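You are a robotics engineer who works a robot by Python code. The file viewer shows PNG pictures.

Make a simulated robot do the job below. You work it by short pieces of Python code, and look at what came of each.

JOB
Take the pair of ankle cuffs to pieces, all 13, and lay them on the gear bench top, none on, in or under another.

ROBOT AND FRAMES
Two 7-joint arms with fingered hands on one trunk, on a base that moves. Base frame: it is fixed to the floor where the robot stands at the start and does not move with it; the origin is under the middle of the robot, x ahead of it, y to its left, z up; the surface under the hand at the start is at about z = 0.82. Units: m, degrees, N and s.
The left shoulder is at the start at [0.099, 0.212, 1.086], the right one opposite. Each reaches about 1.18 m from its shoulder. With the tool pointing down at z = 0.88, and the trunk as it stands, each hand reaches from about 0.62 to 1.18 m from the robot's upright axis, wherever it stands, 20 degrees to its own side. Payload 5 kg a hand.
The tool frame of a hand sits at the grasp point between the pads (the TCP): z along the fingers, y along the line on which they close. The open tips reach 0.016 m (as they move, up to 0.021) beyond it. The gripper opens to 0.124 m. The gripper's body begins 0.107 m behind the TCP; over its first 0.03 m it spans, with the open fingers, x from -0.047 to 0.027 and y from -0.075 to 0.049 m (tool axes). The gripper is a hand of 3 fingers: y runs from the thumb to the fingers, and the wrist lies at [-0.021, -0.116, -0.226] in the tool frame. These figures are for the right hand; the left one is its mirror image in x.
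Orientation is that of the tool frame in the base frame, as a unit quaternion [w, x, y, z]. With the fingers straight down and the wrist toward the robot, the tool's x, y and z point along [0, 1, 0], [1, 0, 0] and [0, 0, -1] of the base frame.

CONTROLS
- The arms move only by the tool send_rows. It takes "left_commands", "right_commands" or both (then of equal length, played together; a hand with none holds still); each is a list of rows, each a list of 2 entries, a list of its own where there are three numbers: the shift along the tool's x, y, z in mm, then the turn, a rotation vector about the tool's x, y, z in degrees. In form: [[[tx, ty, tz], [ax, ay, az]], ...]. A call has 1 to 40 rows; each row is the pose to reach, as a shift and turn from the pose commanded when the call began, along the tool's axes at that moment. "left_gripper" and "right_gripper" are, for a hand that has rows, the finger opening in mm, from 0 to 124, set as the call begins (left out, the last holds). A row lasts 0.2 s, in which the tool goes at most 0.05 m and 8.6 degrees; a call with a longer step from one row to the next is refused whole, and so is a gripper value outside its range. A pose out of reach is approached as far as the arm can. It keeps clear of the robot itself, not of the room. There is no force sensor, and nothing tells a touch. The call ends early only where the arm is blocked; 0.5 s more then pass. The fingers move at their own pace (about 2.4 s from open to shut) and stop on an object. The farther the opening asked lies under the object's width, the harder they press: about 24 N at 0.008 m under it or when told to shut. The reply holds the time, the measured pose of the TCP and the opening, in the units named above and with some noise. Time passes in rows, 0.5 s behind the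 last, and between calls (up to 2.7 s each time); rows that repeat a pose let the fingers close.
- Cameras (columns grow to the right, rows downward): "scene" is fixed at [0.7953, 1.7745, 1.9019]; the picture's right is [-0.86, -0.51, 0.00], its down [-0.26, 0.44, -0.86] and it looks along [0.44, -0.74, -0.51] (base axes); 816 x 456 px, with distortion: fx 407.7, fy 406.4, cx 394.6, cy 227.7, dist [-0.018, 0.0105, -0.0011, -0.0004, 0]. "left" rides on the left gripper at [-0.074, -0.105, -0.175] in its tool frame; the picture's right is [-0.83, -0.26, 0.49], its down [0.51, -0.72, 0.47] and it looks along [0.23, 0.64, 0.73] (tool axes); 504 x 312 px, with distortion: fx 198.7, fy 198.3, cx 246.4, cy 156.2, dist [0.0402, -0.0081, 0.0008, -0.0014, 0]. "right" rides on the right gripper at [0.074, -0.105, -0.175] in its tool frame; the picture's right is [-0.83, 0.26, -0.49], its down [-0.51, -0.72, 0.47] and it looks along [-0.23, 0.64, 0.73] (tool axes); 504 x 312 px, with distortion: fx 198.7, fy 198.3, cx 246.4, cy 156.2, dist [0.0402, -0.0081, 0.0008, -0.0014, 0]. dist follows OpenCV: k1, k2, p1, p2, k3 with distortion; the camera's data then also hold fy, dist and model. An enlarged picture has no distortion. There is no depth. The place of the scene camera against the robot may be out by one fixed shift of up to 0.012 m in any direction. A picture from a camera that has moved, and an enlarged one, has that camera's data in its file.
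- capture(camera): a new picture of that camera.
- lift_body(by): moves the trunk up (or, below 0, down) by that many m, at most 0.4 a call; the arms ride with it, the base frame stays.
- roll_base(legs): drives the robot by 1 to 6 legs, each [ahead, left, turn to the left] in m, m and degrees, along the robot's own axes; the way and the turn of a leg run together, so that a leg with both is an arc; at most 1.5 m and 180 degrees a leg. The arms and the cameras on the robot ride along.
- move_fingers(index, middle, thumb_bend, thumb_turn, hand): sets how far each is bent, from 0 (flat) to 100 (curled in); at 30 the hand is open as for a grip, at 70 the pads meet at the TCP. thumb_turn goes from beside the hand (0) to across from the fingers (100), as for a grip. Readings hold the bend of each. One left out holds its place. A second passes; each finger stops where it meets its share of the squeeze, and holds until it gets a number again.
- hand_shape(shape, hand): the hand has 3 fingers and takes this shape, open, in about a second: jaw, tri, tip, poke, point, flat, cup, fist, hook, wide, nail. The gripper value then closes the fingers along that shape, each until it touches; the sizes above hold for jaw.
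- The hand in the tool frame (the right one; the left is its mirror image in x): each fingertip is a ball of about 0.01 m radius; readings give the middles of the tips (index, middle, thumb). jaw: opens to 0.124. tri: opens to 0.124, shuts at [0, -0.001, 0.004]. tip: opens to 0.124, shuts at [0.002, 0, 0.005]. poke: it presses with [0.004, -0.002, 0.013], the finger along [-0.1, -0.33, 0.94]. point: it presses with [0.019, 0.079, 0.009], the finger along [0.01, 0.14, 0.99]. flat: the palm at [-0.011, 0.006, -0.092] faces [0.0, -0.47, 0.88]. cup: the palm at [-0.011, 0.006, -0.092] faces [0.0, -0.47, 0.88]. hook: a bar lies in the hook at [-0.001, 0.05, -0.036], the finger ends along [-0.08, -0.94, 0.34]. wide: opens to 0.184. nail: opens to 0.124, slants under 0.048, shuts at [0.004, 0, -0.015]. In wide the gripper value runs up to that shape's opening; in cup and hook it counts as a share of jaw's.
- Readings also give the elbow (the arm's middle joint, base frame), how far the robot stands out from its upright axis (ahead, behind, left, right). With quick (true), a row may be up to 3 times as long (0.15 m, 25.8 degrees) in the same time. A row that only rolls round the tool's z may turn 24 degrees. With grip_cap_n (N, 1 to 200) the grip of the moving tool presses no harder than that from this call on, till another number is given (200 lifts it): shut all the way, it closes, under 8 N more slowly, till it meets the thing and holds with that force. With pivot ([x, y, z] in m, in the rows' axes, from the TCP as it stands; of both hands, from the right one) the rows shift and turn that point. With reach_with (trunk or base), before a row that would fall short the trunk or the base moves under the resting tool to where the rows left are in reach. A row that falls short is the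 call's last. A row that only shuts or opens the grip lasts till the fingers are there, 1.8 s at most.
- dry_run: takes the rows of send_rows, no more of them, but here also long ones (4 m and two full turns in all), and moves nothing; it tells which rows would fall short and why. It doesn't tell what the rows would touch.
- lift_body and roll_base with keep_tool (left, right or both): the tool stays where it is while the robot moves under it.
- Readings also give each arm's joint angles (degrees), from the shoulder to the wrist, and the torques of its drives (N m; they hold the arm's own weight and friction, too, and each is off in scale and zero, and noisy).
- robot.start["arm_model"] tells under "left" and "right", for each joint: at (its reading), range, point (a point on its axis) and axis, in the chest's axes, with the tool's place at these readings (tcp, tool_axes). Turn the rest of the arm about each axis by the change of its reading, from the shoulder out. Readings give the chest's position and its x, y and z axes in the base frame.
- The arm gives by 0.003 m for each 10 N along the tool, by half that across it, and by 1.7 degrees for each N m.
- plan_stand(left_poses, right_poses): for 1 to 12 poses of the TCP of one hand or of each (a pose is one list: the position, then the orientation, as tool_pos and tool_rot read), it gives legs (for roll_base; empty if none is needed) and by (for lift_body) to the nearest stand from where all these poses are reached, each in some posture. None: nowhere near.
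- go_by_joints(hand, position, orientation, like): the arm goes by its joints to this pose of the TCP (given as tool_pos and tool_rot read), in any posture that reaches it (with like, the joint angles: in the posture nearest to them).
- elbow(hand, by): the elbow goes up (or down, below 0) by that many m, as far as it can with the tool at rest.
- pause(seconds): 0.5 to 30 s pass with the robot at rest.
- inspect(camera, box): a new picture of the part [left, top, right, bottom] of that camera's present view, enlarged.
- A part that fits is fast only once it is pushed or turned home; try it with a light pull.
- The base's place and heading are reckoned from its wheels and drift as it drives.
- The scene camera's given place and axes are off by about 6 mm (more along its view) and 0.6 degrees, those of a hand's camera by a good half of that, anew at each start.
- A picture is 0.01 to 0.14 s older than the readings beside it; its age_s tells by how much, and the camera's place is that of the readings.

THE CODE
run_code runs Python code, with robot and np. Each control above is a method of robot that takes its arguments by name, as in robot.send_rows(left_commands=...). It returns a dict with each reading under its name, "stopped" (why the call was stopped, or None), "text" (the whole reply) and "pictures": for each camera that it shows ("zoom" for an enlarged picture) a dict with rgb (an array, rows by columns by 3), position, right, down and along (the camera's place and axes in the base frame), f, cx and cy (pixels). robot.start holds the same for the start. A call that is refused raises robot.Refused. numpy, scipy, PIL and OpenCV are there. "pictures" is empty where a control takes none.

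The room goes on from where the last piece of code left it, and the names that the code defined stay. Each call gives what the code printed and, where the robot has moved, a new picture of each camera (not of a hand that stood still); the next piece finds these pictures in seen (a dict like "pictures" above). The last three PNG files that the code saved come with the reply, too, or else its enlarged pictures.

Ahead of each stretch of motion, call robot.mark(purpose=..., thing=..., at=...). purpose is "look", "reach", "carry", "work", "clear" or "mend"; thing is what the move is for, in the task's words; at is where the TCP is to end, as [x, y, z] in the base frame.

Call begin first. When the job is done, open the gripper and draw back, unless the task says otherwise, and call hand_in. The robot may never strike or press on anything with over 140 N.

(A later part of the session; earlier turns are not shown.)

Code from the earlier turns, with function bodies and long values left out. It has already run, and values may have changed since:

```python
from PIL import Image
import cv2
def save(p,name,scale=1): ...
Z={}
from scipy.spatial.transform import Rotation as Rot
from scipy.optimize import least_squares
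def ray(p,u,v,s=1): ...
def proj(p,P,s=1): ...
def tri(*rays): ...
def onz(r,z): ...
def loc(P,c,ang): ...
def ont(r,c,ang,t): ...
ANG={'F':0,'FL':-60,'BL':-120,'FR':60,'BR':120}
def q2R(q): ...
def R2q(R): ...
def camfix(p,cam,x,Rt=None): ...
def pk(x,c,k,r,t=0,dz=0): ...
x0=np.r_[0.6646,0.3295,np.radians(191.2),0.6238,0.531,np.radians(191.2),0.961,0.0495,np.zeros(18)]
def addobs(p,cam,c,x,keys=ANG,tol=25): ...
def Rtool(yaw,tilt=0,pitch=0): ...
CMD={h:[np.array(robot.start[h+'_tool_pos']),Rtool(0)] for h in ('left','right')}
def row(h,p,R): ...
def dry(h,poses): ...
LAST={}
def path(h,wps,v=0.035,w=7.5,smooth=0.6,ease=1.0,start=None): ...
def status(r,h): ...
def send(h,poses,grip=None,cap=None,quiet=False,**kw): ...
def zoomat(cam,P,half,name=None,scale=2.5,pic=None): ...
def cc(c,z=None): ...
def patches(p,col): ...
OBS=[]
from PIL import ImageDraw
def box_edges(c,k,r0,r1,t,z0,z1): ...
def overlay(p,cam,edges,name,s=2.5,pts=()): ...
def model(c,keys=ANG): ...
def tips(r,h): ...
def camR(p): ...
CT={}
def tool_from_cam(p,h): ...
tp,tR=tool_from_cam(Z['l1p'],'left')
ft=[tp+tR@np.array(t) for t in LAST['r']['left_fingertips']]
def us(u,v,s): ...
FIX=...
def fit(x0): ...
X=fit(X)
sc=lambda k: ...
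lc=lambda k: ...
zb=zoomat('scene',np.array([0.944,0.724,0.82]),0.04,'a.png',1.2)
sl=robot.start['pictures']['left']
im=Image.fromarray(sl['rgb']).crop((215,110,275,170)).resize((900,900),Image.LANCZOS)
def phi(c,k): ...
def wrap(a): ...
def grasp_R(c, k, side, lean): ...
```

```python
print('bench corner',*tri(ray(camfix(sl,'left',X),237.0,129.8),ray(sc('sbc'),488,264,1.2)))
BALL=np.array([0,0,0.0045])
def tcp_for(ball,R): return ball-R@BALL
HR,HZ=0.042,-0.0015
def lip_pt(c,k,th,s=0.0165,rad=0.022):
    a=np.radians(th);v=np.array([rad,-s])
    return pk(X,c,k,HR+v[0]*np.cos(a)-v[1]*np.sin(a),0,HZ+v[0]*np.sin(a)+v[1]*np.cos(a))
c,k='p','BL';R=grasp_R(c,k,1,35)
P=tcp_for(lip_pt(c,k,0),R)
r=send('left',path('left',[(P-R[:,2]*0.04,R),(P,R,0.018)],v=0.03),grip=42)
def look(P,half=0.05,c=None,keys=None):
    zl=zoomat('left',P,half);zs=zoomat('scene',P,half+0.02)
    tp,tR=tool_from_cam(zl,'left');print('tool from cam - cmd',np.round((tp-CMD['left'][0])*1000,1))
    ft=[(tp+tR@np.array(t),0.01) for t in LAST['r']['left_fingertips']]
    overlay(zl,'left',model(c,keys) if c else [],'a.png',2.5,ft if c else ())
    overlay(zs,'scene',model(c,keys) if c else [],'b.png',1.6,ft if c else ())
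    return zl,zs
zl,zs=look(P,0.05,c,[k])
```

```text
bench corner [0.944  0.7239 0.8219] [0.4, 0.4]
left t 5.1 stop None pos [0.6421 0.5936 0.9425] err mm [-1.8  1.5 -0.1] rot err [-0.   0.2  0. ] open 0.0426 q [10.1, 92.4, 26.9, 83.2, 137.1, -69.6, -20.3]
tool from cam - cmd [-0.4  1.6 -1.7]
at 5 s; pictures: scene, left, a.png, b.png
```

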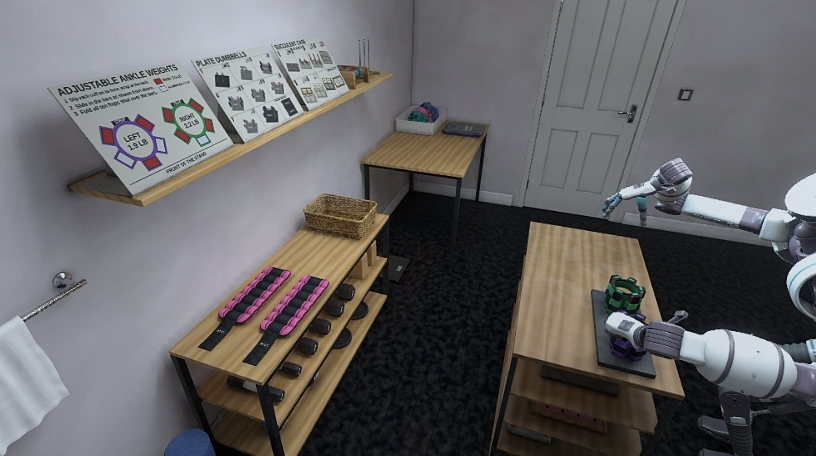

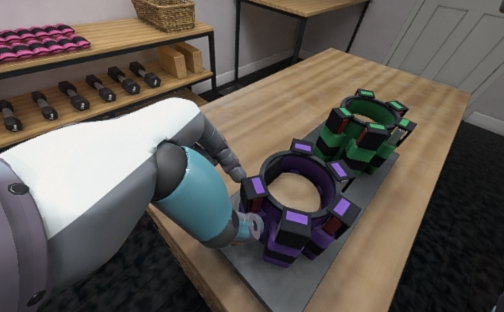

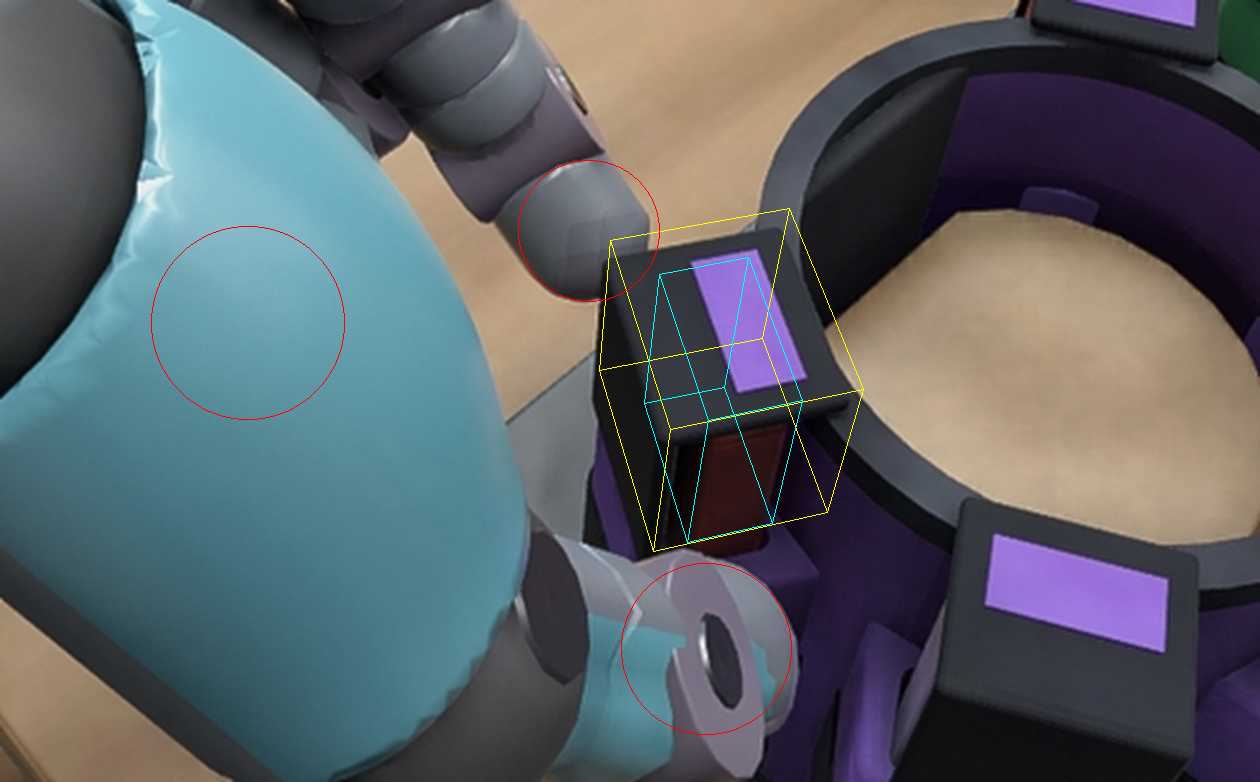

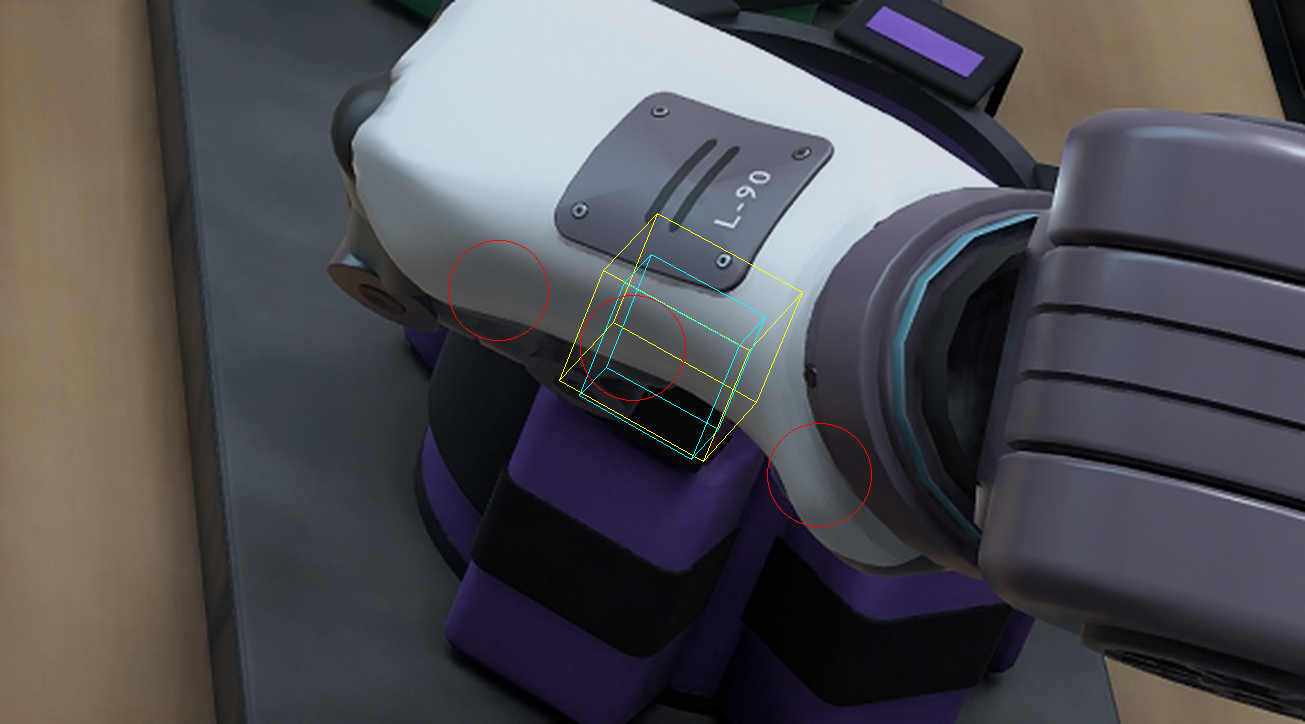

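```python
CT['left']=(np.array([-0.074,-0.105,-0.175]),CT['left'][1])
def keyof(p): return tuple(np.round(p['position'],4))
def withpose(p,d):
    q=dict(p);q['position']=np.array(p['position'])+d[:3];Rr=Rot.from_rotvec(d[3:]).as_matrix()
    for a in ('right','down','along'): q[a]=Rr@np.array(p[a])
    return q
NUI={}
def fit(x0):
    ks=sorted({keyof(p) for cam,p,*_ in OBS if cam!='scene'})
    def res(xx):
        x=xx[:26];nu={k:xx[26+6*i:32+6*i] for i,k in enumerate(ks)};r=[];cache={}
        for cam,p,c,k,uv in OBS:
            if id(p) not in cache: cache[id(p)]=camfix(withpose(p,nu[keyof(p)]) if cam!='scene' else p,cam,x)
            q=cache[id(p)];P=pk(x,c,k,x[7])
            r+=list((proj(q,P)[0]-uv)/p['f']*np.linalg.norm(P-q['position'])/0.0002)
        for cam,p,P,uv,sg in FIX:
            q=camfix(p,cam,x)
            r+=list((proj(q,P)[0]-uv)/p['f']*np.linalg.norm(P-q['position'])/sg)
        r+=list(x[8:11]/[.008,.008,.012])+list(x[11:14]/np.radians(.4))
        for i in (14,20): r+=list(x[i:i+3]/.0025)+list(x[i+3:i+6]/np.radians(.25))
        for k in ks: r+=list(nu[k][:3]/.001)+list(nu[k][3:]/np.radians(.12))
        return np.array(r)
    s=least_squares(res,np.r_[x0,np.concatenate([NUI.get(k,np.zeros(6)) for k in ks])],x_scale=0.01,loss='soft_l1',f_scale=2)
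    cov=np.linalg.inv(s.jac.T@s.jac);n=2*len(OBS)
    print('rms',np.sqrt(np.mean(s.fun[:n]**2))*.2,'mm; fix',np.round(s.fun[n:n+2*len(FIX)],1));print(s.x[:8],np.degrees(s.x[[2,5]]));print('sd',np.sqrt(np.diag(cov))[:8])
    for n,i in (('scene',8),('left',14)): print(n,s.x[i:i+3]*1000,np.degrees(s.x[i+3:i+6]))
    for i,k in enumerate(ks): NUI[k]=s.x[26+6*i:32+6*i];print(k,np.round(NUI[k][:3]*1000,1),np.round(np.degrees(NUI[k][3:]),2))
    return s.x[:26]
z1=zoomat('left',cc('p'),0.07,'a.png');z2=zoomat('left',cc('g'),0.06,'b.png')
print(addobs(z1,'left','p',X),addobs(z2,'left','g',X))
tp,tR=tool_from_cam(zl,'left')
FIX.append(('left',zl,tp+tR@np.array(LAST['r']['left_fingertips'][0]),us(579,230,2.5),0.001))
X=fit(X)
def locp(P,c,k):
    i=0 if c=='g' else 3
    l=loc(P,X[i:i+2],phi(c,k));l[2]-=X[6]*1000;return l
tp,tR=tool_from_cam(withpose(z1,NUI[keyof(z1)]),'left')
print('true tool - cmd',(tp-CMD['left'][0])*1000)
for t in LAST['r']['left_fingertips']: print(locp(tp+tR@np.array(t),c,k))
```

```text
5 5
rms 0.08820046984580199 mm; fix [-0.5  0.3 -1.6  0.6 -0.5 -0.8  1.1 -0.1 -0.  -0.1  1.   0.1]
[0.6645 0.3228 3.3436 0.6225 0.5281 3.3436 0.956  0.0504] [191.5759 191.5715]
sd [0.0009 0.0015 0.003  0.0005 0.0009 0.0031 0.0009 0.0002]
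scene [1.0643 4.145  4.1526] [-0.2363 -0.0563 -0.5618]
left [ 1.5922  0.0745 -5.7678] [-0.1332  0.0496  0.2304]
(np.float64(0.3769), np.float64(0.5723), np.float64(1.3104)) [-0.2  0.4  0.2] [ 0.02 -0.07 -0.06]
(np.float64(0.524), np.float64(0.5535), np.float64(1.2058)) [ 0.6 -0.3 -0.3] [0.07 0.06 0.07]
(np.float64(0.5567), np.float64(0.6636), np.float64(1.1272)) [-0.9 -0.9  1.4] [-0.07  0.   -0.05]
true tool - cmd [-1.0517 -0.0162  0.0519]
[ 63.0037 -30.0033 -16.5638]
[110.0567   4.7695  25.6939]
[ 64.6716  32.6971 -16.4871]
at 5 s; pictures: a.png, b.png
```

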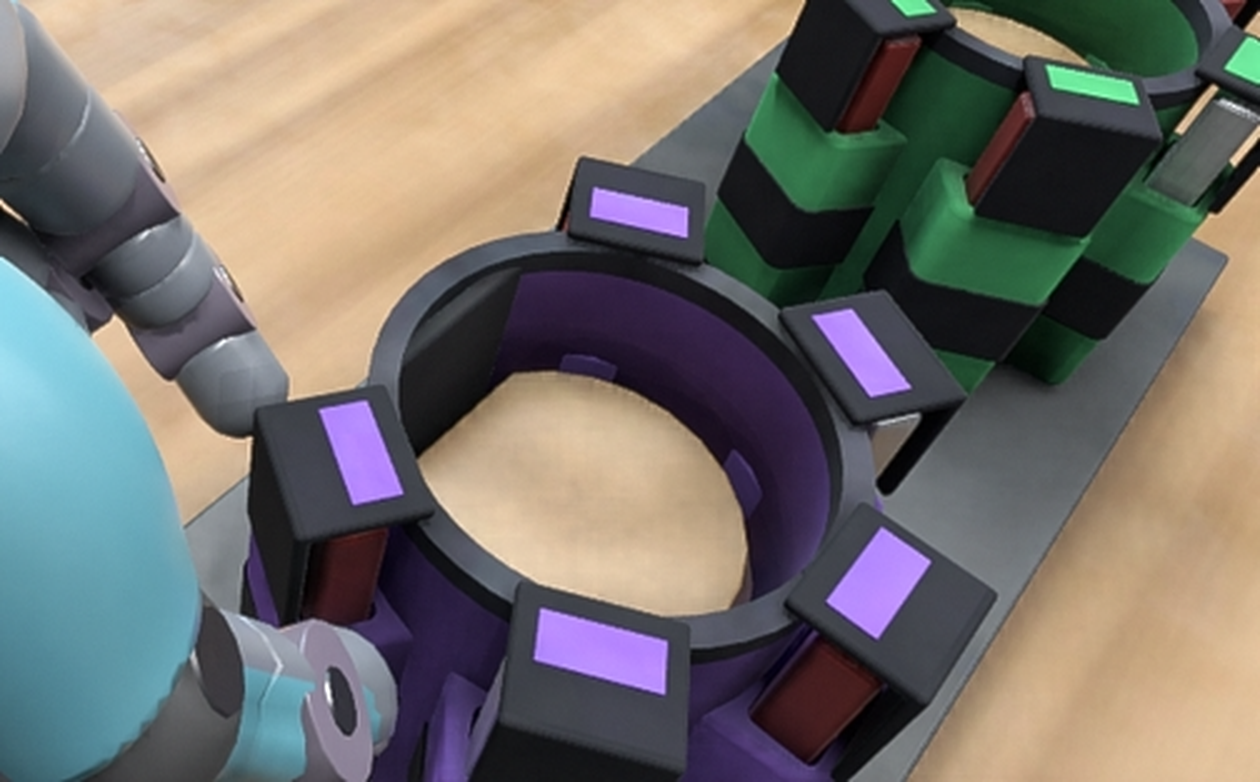

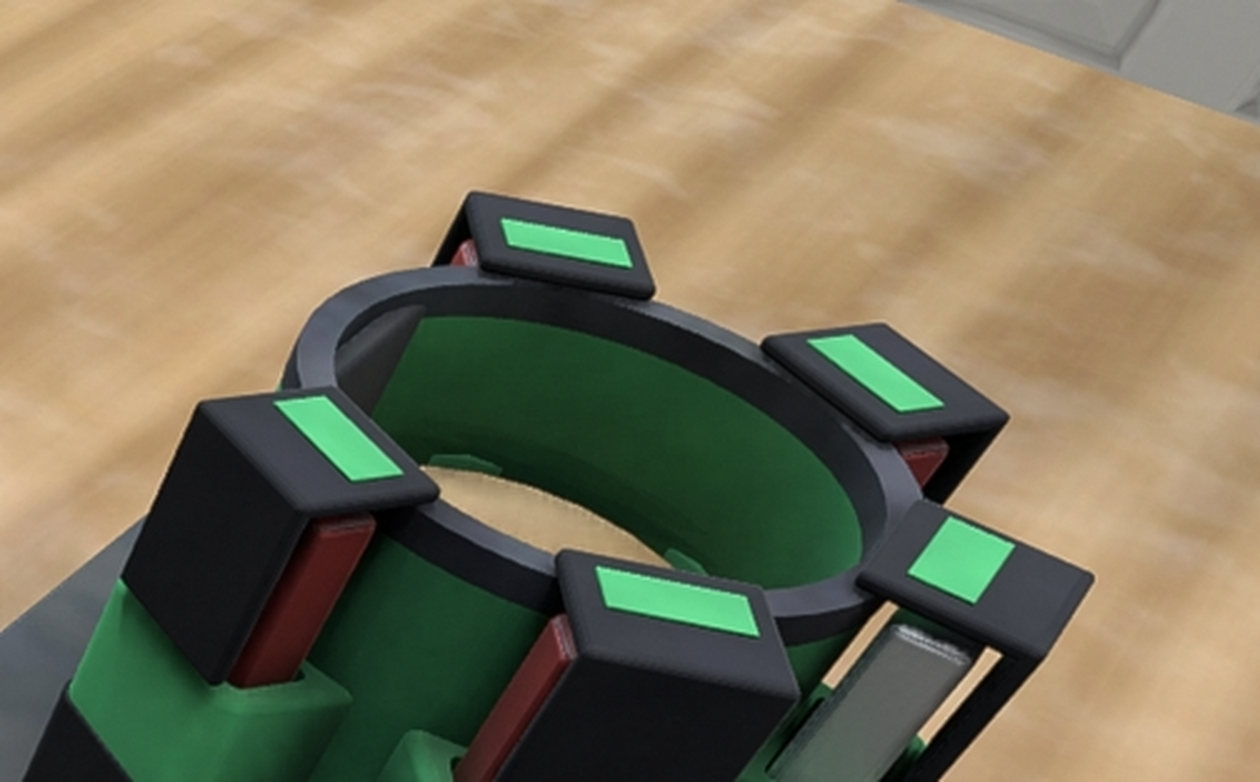

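```python
HR=0.0425
robot.mark(purpose='work',thing='back-left flap of the purple cuff',at=list(tcp_for(lip_pt(c,k,115),R)))
r=send('left',[tuple(CMD['left'])],grip=0,cap=8);print(r['left_fingertips'])
if r['left_opening']>0.02:
    r=send('left',[(tcp_for(lip_pt(c,k,th),R),R) for th in (5,15,30,45)]);print(r['left_fingertips'],r['left_joint torques'])
zl=zoomat('left',CMD['left'][0],0.05,'a.png')
```

```text
left t 6.6 stop None pos [0.6426 0.5921 0.9411] err mm [-1.3  0.  -1.5] rot err [-0.   0.2  0. ] open 0.0269 q [10.1, 92.4, 26.9, 83.3, 137.1, -69.6, -20.3]
[[-0.0026, 0.0234, 0.0052], [0.013, -0.0043, -0.0591], [0.0, -0.0208, 0.0034]]
left t 7.8 stop None pos [0.6444 0.5959 0.9587] err mm [-1.  -0.8 -3.4] rot err [ 0.1  0.1 -0. ] open 0.0241 q [10.9, 93.3, 27.3, 82.4, 137.5, -70.9, -19.7]
[[-0.002, 0.0213, 0.0044], [0.013, -0.0035, -0.0713], [0.0005, -0.0215, 0.0031]] [24.63, 39.28, 25.71, -2.12, 2.66, 1.03, 0.56]
at 8 s; pictures: scene, left, a.png
```

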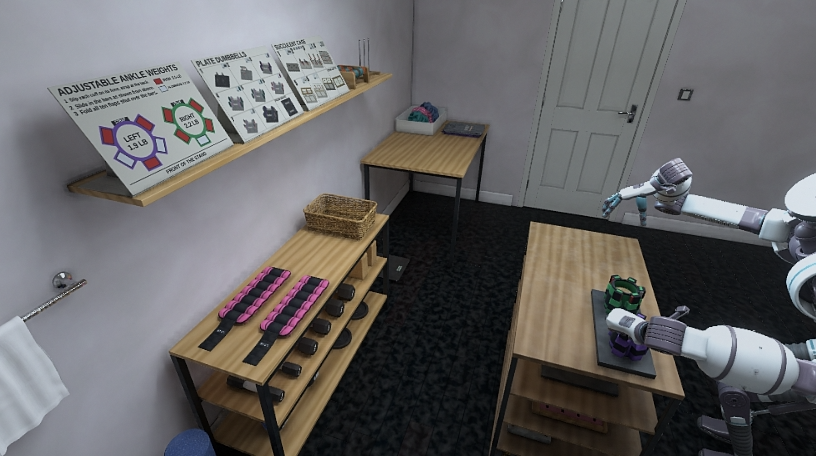

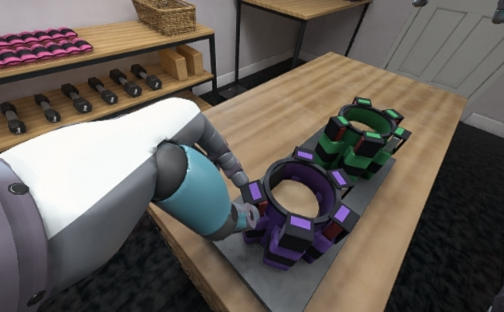

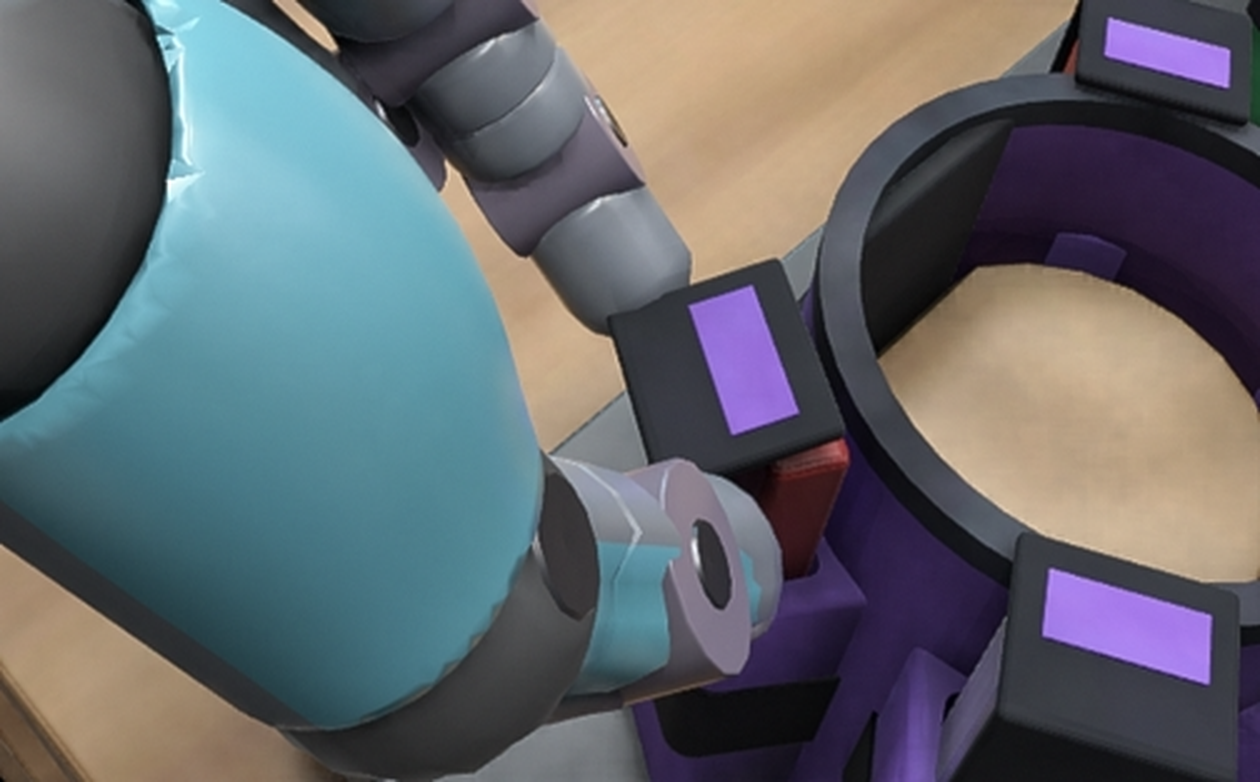

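```python
z1=zoomat('left',cc('p'),0.075,'b.png')
def campose(p,cam,cs,keys=None):
    """refine this picture's camera pose on closed flaps; cs: dict cuff->keys"""
    O=[]
    for c,ks in cs.items():
        ps=patches(p,c)
        for k in ks:
            P=pk(X,c,k,X[7]);uv=proj(camfix(p,cam,X),P)[0]
            if not ps: continue
            j=np.argmin([np.linalg.norm(a-uv) for a,b in ps])
            if np.linalg.norm(ps[j][0]-uv)<18: O.append((P,ps[j][0]))
    def res(d):
        q=camfix(withpose(p,d),cam,X)
        return np.concatenate([(proj(q,P)[0]-uv)/p['f']*np.linalg.norm(P-q['position'])/0.0002 for P,uv in O]+[d[:3]/0.0015,d[3:]/np.radians(.15)])
    s=least_squares(res,np.zeros(6),x_scale=0.01,loss='soft_l1');print(len(O),'obs; nuis',np.round(s.x[:3]*1000,1),'res',np.round(s.fun[:-6]*.2,2))
    return s.x
d=campose(z1,'left',{'p':['F','FL','FR','BR']})
q=camfix(withpose(zl,d),'left',X)
pts={(0.0458,-0.0099,0):(752,286),(0.0458,0.0099,0):(799,414),(0.0549,-0.0099,0):(688,306),(0.0549,0.0099,0):(732,434),(0.0658,-0.0137,-0.0003):(607,318)}
def res(v):
    out=[]
    for (r_,t_,z_),uv in pts.items():
        a=v[0];dr,dz=r_-0.0645,z_+0.031
        P=pk(X,c,k,0.0645+v[1]+dr*np.cos(a)+dz*np.sin(a),t_,-0.031+v[2]-dr*np.sin(a)+dz*np.cos(a))
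        out+=list(proj(q,P,2.5)[0]-uv)
    return out
s=least_squares(res,[0.2,0,0]);print(np.degrees(s.x[0]),s.x[1:]*1000,np.round(s.fun,1))
s=least_squares(lambda v:res([v[0],0,0]),[0.2]);print(np.degrees(s.x[0]),np.round(s.fun,1))
tp,tR=tool_from_cam(withpose(z1,d),'left')
for t in LAST['r']['left_fingertips']: print(locp(tp+tR@np.array(t),c,k))
zs=zoomat('scene',CMD['left'][0],0.06,'c.png',1.5)
```

```text
4 obs; nuis [0.2 4.7 0.9] res [ 0.   -0.3  -0.52  1.16  0.21 -0.88  0.01  0.42]
18.338787699917013 [0.3403 4.6073] [ 0.3 -1.2  0.3 -2.4  0.6  3.  -0.2  3.1 -0.9 -2.3]
17.37475896550791 [ 3.1 17.7  2.5 15.4  4.2 21.   2.9 20.   3.5 14.8]
[ 71.3041 -20.5409   1.209 ]
[127.0052   3.9927  54.7518]
[74.1878 22.2542  0.9684]
at 8 s; pictures: b.png, c.png
```

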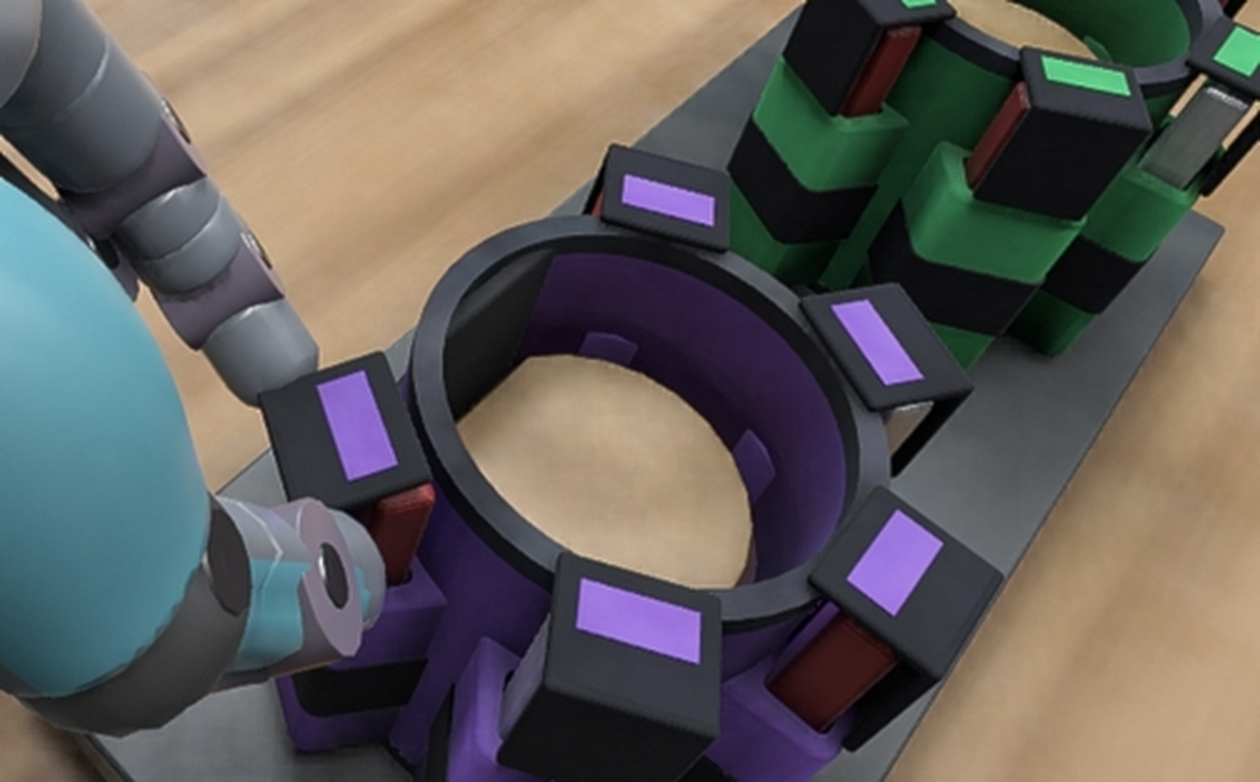

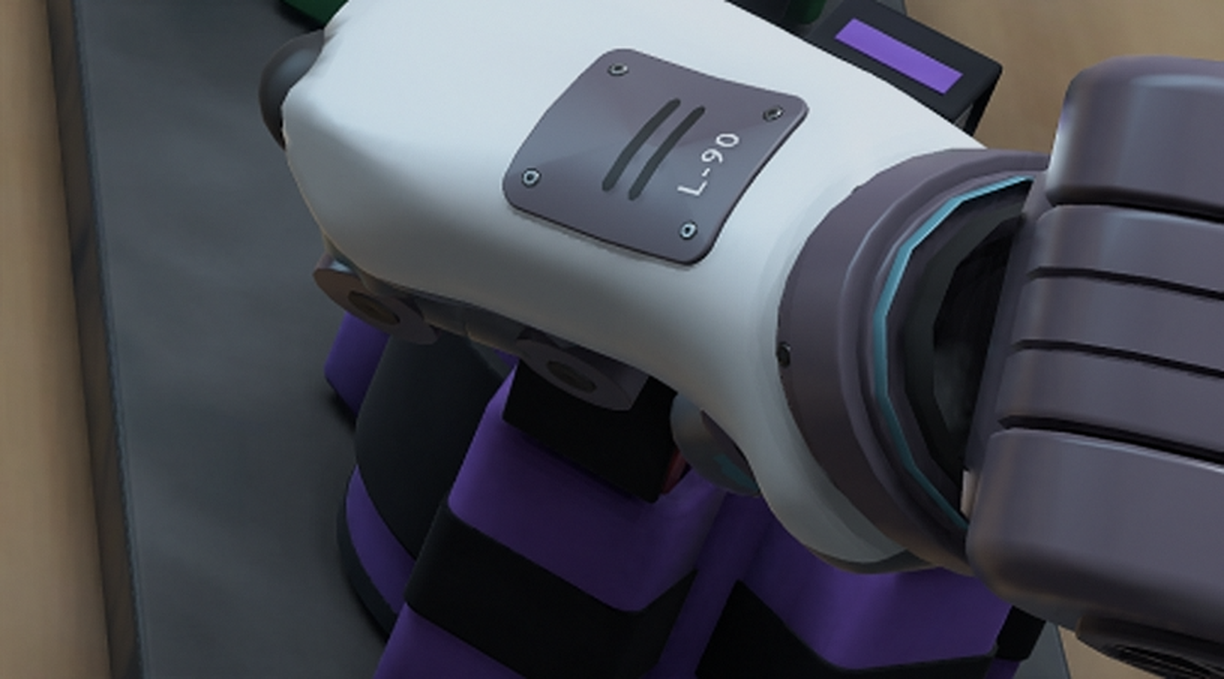

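```python
HR,HZ=0.0646,-0.031
def flap_pt(c,k,th,up=0.029,inw=0.002):
    a=np.radians(th)
    return pk(X,c,k,HR-inw*np.cos(a)+up*np.sin(a),0,HZ+inw*np.sin(a)+up*np.cos(a))
robot.mark(purpose='work',thing='back-left flap of the purple cuff',at=list(tcp_for(flap_pt(c,k,85),R)))
r=send('left',[(tcp_for(flap_pt(c,k,th,0.030),R),R) for th in (24,38,55,72,85)]);print(r['left_fingertips'],r['left_joint torques'])
zl=zoomat('left',CMD['left'][0],0.06,'a.png')
zs=zoomat('scene',CMD['left'][0],0.07,'b.png',1.5)
z1=zoomat('left',cc('p'),0.08);d=campose(z1,'left',{'p':['F','FL','FR','BR']})
```

```text
left t 9.3 stop None pos [0.653  0.6204 0.9338] err mm [-0.2  0.4  0.5] rot err [ 0.   0.  -0.1] open 0.0227 q [5.5, 96.5, 25.9, 77.3, 143.9, -69.5, -27.0]
[[-0.002, 0.0213, 0.0044], [0.013, -0.0017, -0.0709], [-0.0009, -0.0211, 0.0037]] [20.35, 35.31, 19.11, -1.26, 1.02, 0.32, 0.4]
4 obs; nuis [-0.6 -1.7  0.6] res [ 0.08 -0.05  0.03  0.1  -0.19 -0.1   0.07  0.05]
at 9 s; pictures: scene, left, a.png, b.png
```

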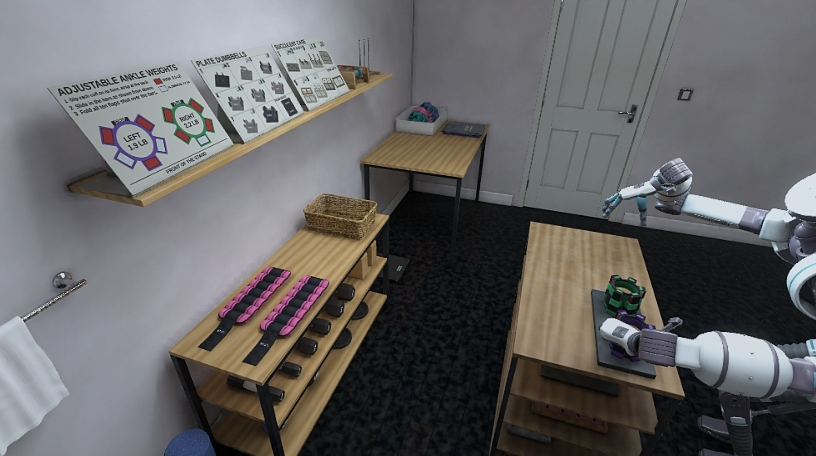

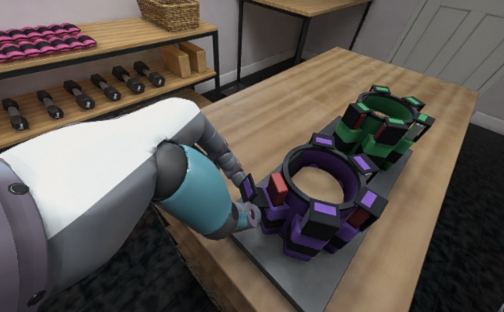

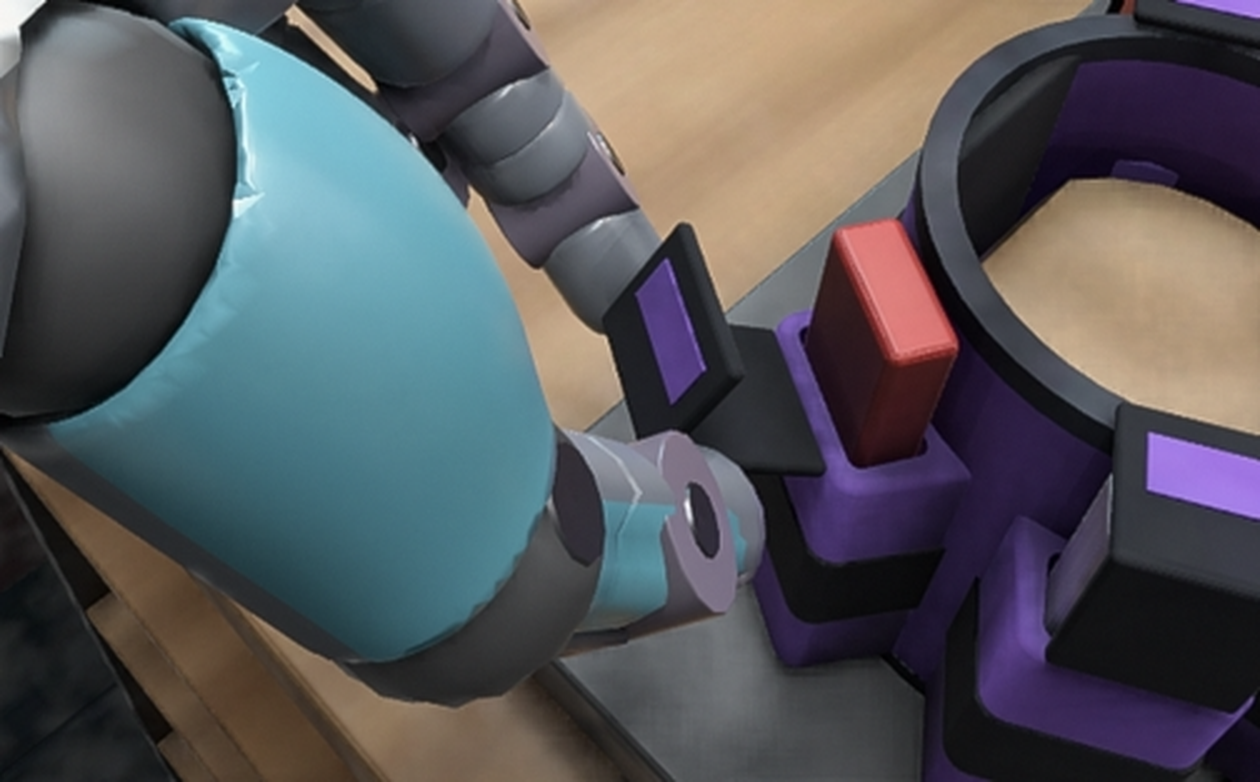

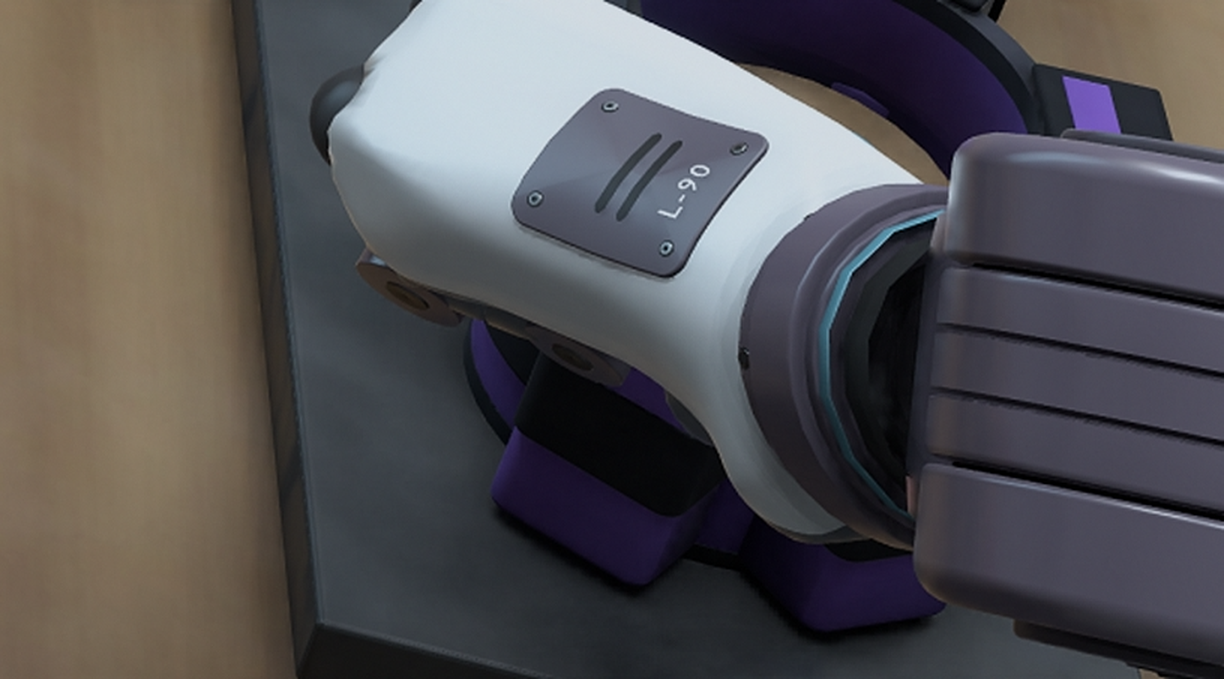

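```python
q=camfix(withpose(zl,d),'left',X)
for uv in ((834,228),(900,220),(958,348),(892,361)):
    print([locp(onz(ray(q,*uv,2.5),X[6]+dz),c,k) for dz in (-0.006,-0.008)])
for n,uv in dict(hinge=(822,472),tip=(742,378)).items(): print(n,locp(ont(ray(q,*uv,2.5),X[3:5],phi(c,k),0.0137),c,k))
for n,uv in dict(hinge=(776,330),tip=(686,224),corner=(602,315)).items(): print(n,locp(ont(ray(q,*uv,2.5),X[3:5],phi(c,k),-0.0137),c,k))
tp,tR=tool_from_cam(withpose(z1,d),'left')
for t in LAST['r']['left_fingertips']: print(locp(tp+tR@np.array(t),c,k))
# stand height & bar length clue
print('pocket bottom',locp(ont(ray(q,790,665,2.5),X[3:5],phi(c,k),0.018),c,k))
print('stand top',*tri(ray(sc('sp'),251,605,1.5),ray(lc('lp'),340,626,3),ray(lc('l1p'),360,772,3)))
print('bench corner',*tri(ray(camfix(sl,'left',X),237.0,129.8),ray(sc('sbc'),488,264,1.2)))
for n,uv in {'BL':(473,599),'FL':(1148,771),'FR':(961,153),'BR':(541,84)}.items(): print('bench',n,onz(ray(sc('sb'),*uv,2),0.8215))
for n,uv in {'BL':(806,638),'FL':(1035,688),'BR':(781,349)}.items(): print('stand',n,onz(ray(sc('sb'),*uv,2),0.8415))
```

```text
[array([ 59.4038, -12.2213,  -6.    ]), array([ 58.55  , -13.6068,  -8.    ])]
[array([ 48.5297, -11.462 ,  -6.    ]), array([ 47.5521, -12.8388,  -8.    ])]
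[array([49.0732, 12.7025, -6.    ]), array([48.1019, 11.6007, -8.    ])]
[array([59.5199, 12.5894, -6.    ]), array([58.6675, 11.4864, -8.    ])]
hinge [ 66.1388  13.7    -34.2581]
tip [83.5531 13.7    -0.1177]
hinge [ 64.5116 -13.7    -34.9779]
tip [ 83.6586 -13.7     -0.1426]
corner [ 95.7844 -13.7    -20.2827]
[ 90.5721 -20.9538 -22.8593]
[146.0746   2.0279  30.2028]
[ 91.8886  21.4461 -22.909 ]
pocket bottom [  62.7508   18.     -104.3078]
stand top [0.686  0.6364 0.842 ] [1.0, 1.3, 0.5]
bench corner [0.9432 0.7241 0.8197] [0.9, 0.9]
bench BL [0.9433 0.7275 0.8215]
bench FL [0.4378 0.6218 0.8215]
bench FR [ 0.6305 -0.3237  0.8215]
bench BR [ 1.1372 -0.2176  0.8215]
stand BL [0.689  0.6424 0.8415]
stand FL [0.5222 0.6    0.8415]
stand BR [0.7666 0.2471 0.8415]
at 9 s; pictures: none, as the robot has not moved
```

```python
HR,HZ=0.065,-0.0345
def bar_pt(c,k): return pk(X,c,k,0.0565,0,-0.020)
robot.mark(purpose='reach',thing='back-left bar of the purple cuff',at=list(tcp_for(bar_pt(c,k),R)))
P=tcp_for(bar_pt(c,k),R)
r=send('left',[tuple(CMD['left'])]*2+path('left',[(P,R)],v=0.014),grip=39);print(r['left_fingertips'])
zl=zoomat('left',CMD['left'][0],0.06,'a.png')
z1=zoomat('left',cc('p'),0.08);d=campose(z1,'left',{'p':['F','FL','FR','BR']})
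tp,tR=tool_from_cam(withpose(z1,d),'left')
for t in LAST['r']['left_fingertips']: print(locp(tp+tR@np.array(t),c,k))
```

```text
left t 12.0 stop None pos [0.6408 0.5823 0.9395] err mm [-0.4 -1.8 -0.2] rot err [ 0.1  0.2 -0.1] open 0.0398 q [10.8, 91.7, 26.7, 84.8, 135.9, -69.1, -19.1]
[[-0.0016, 0.0279, 0.0045], [0.0122, -0.0052, -0.0564], [0.0004, -0.0318, 0.0034]]
4 obs; nuis [ 0.3 -2.   0.4] res [ 0.17 -0.1  -0.02  0.07 -0.14 -0.09  0.02  0.12]
[ 52.6571 -27.8038 -19.3721]
[98.7613  5.3178 22.7373]
[ 54.8735  31.9004 -19.568 ]
at 12 s; pictures: scene, left, a.png
```

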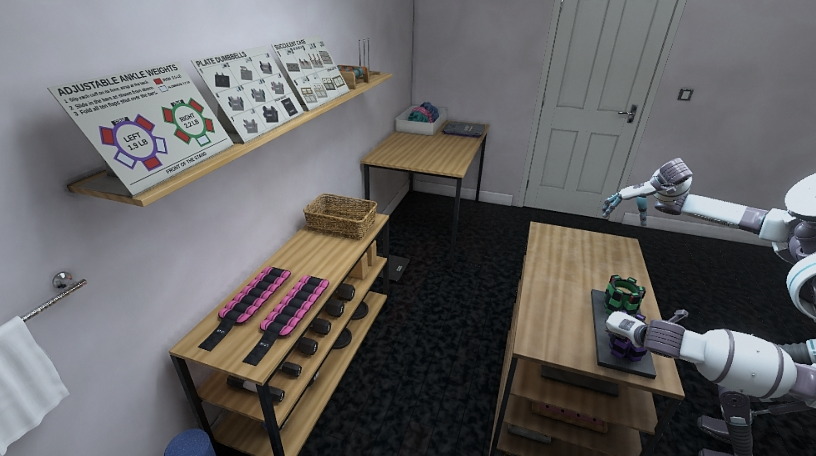

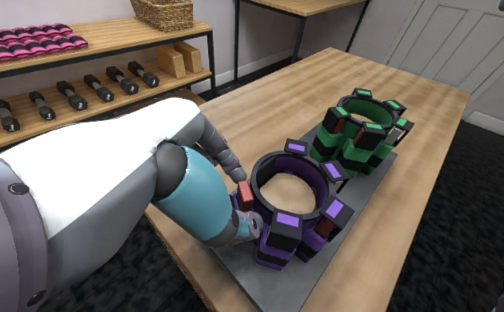

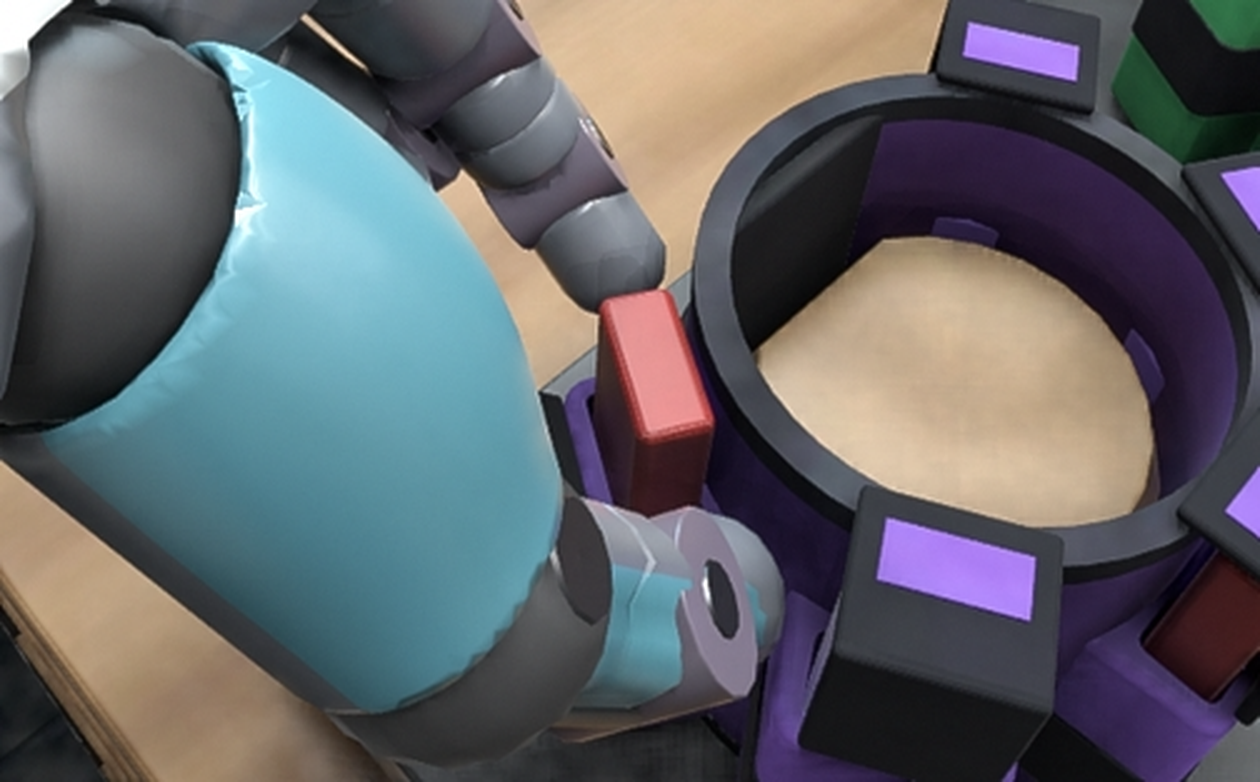

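```python
BO=np.array([0.438,0.622,0]);EW=np.array([np.cos(np.radians(11.6)),np.sin(np.radians(11.6)),0]);EU=np.array([EW[1],-EW[0],0]);ZB=0.821;UP=np.array([0,0,1.])
def bench(u,w,z=0): return BO+EU*u+EW*w+UP*(ZB+z)
def to_bench(P): d=np.array(P)-BO;return np.array([d@EU,d@EW,P[2]-ZB])
r=send('left',[tuple(CMD['left'])],grip=0,cap=20);print(r['left_fingertips'])
robot.mark(purpose='carry',thing='back-left bar of the purple cuff',at=list(bench(0.15,0.455,0.016)))
P0=CMD['left'][0].copy()
if 0.019<r['left_opening']<0.028:
    r=send('left',path('left',[(P0+UP*0.02,R,0.012),(P0+UP*0.125,R)],v=0.028));print(r['left_fingertips'])
zl=zoomat('left',CMD['left'][0]-UP*0.05,0.08,'a.png')
zs=zoomat('scene',CMD['left'][0]-UP*0.06,0.11,'b.png',1.8)
```

```text
left t 13.8 stop None pos [0.64   0.5838 0.9382] err mm [-1.2 -0.3 -1.5] rot err [ 0.1  0.2 -0.1] open 0.0219 q [10.8, 91.6, 26.7, 84.8, 135.8, -69.1, -19.1]
[[-0.0021, 0.02, 0.0045], [0.0135, -0.0047, -0.0628], [0.0, -0.02, 0.0023]]
left t 15.7 stop None pos [0.6419 0.5845 1.0634] err mm [ 0.7  0.4 -1.3] rot err [ 0.1  0.2 -0.1] open 0.0218 q [16.9, 96.4, 30.5, 81.7, 137.0, -77.1, -12.1]
[[-0.0021, 0.02, 0.0045], [0.0127, -0.0028, -0.0714], [0.0, -0.02, 0.0023]]
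at 16 s; pictures: scene, left, a.png, b.png
```

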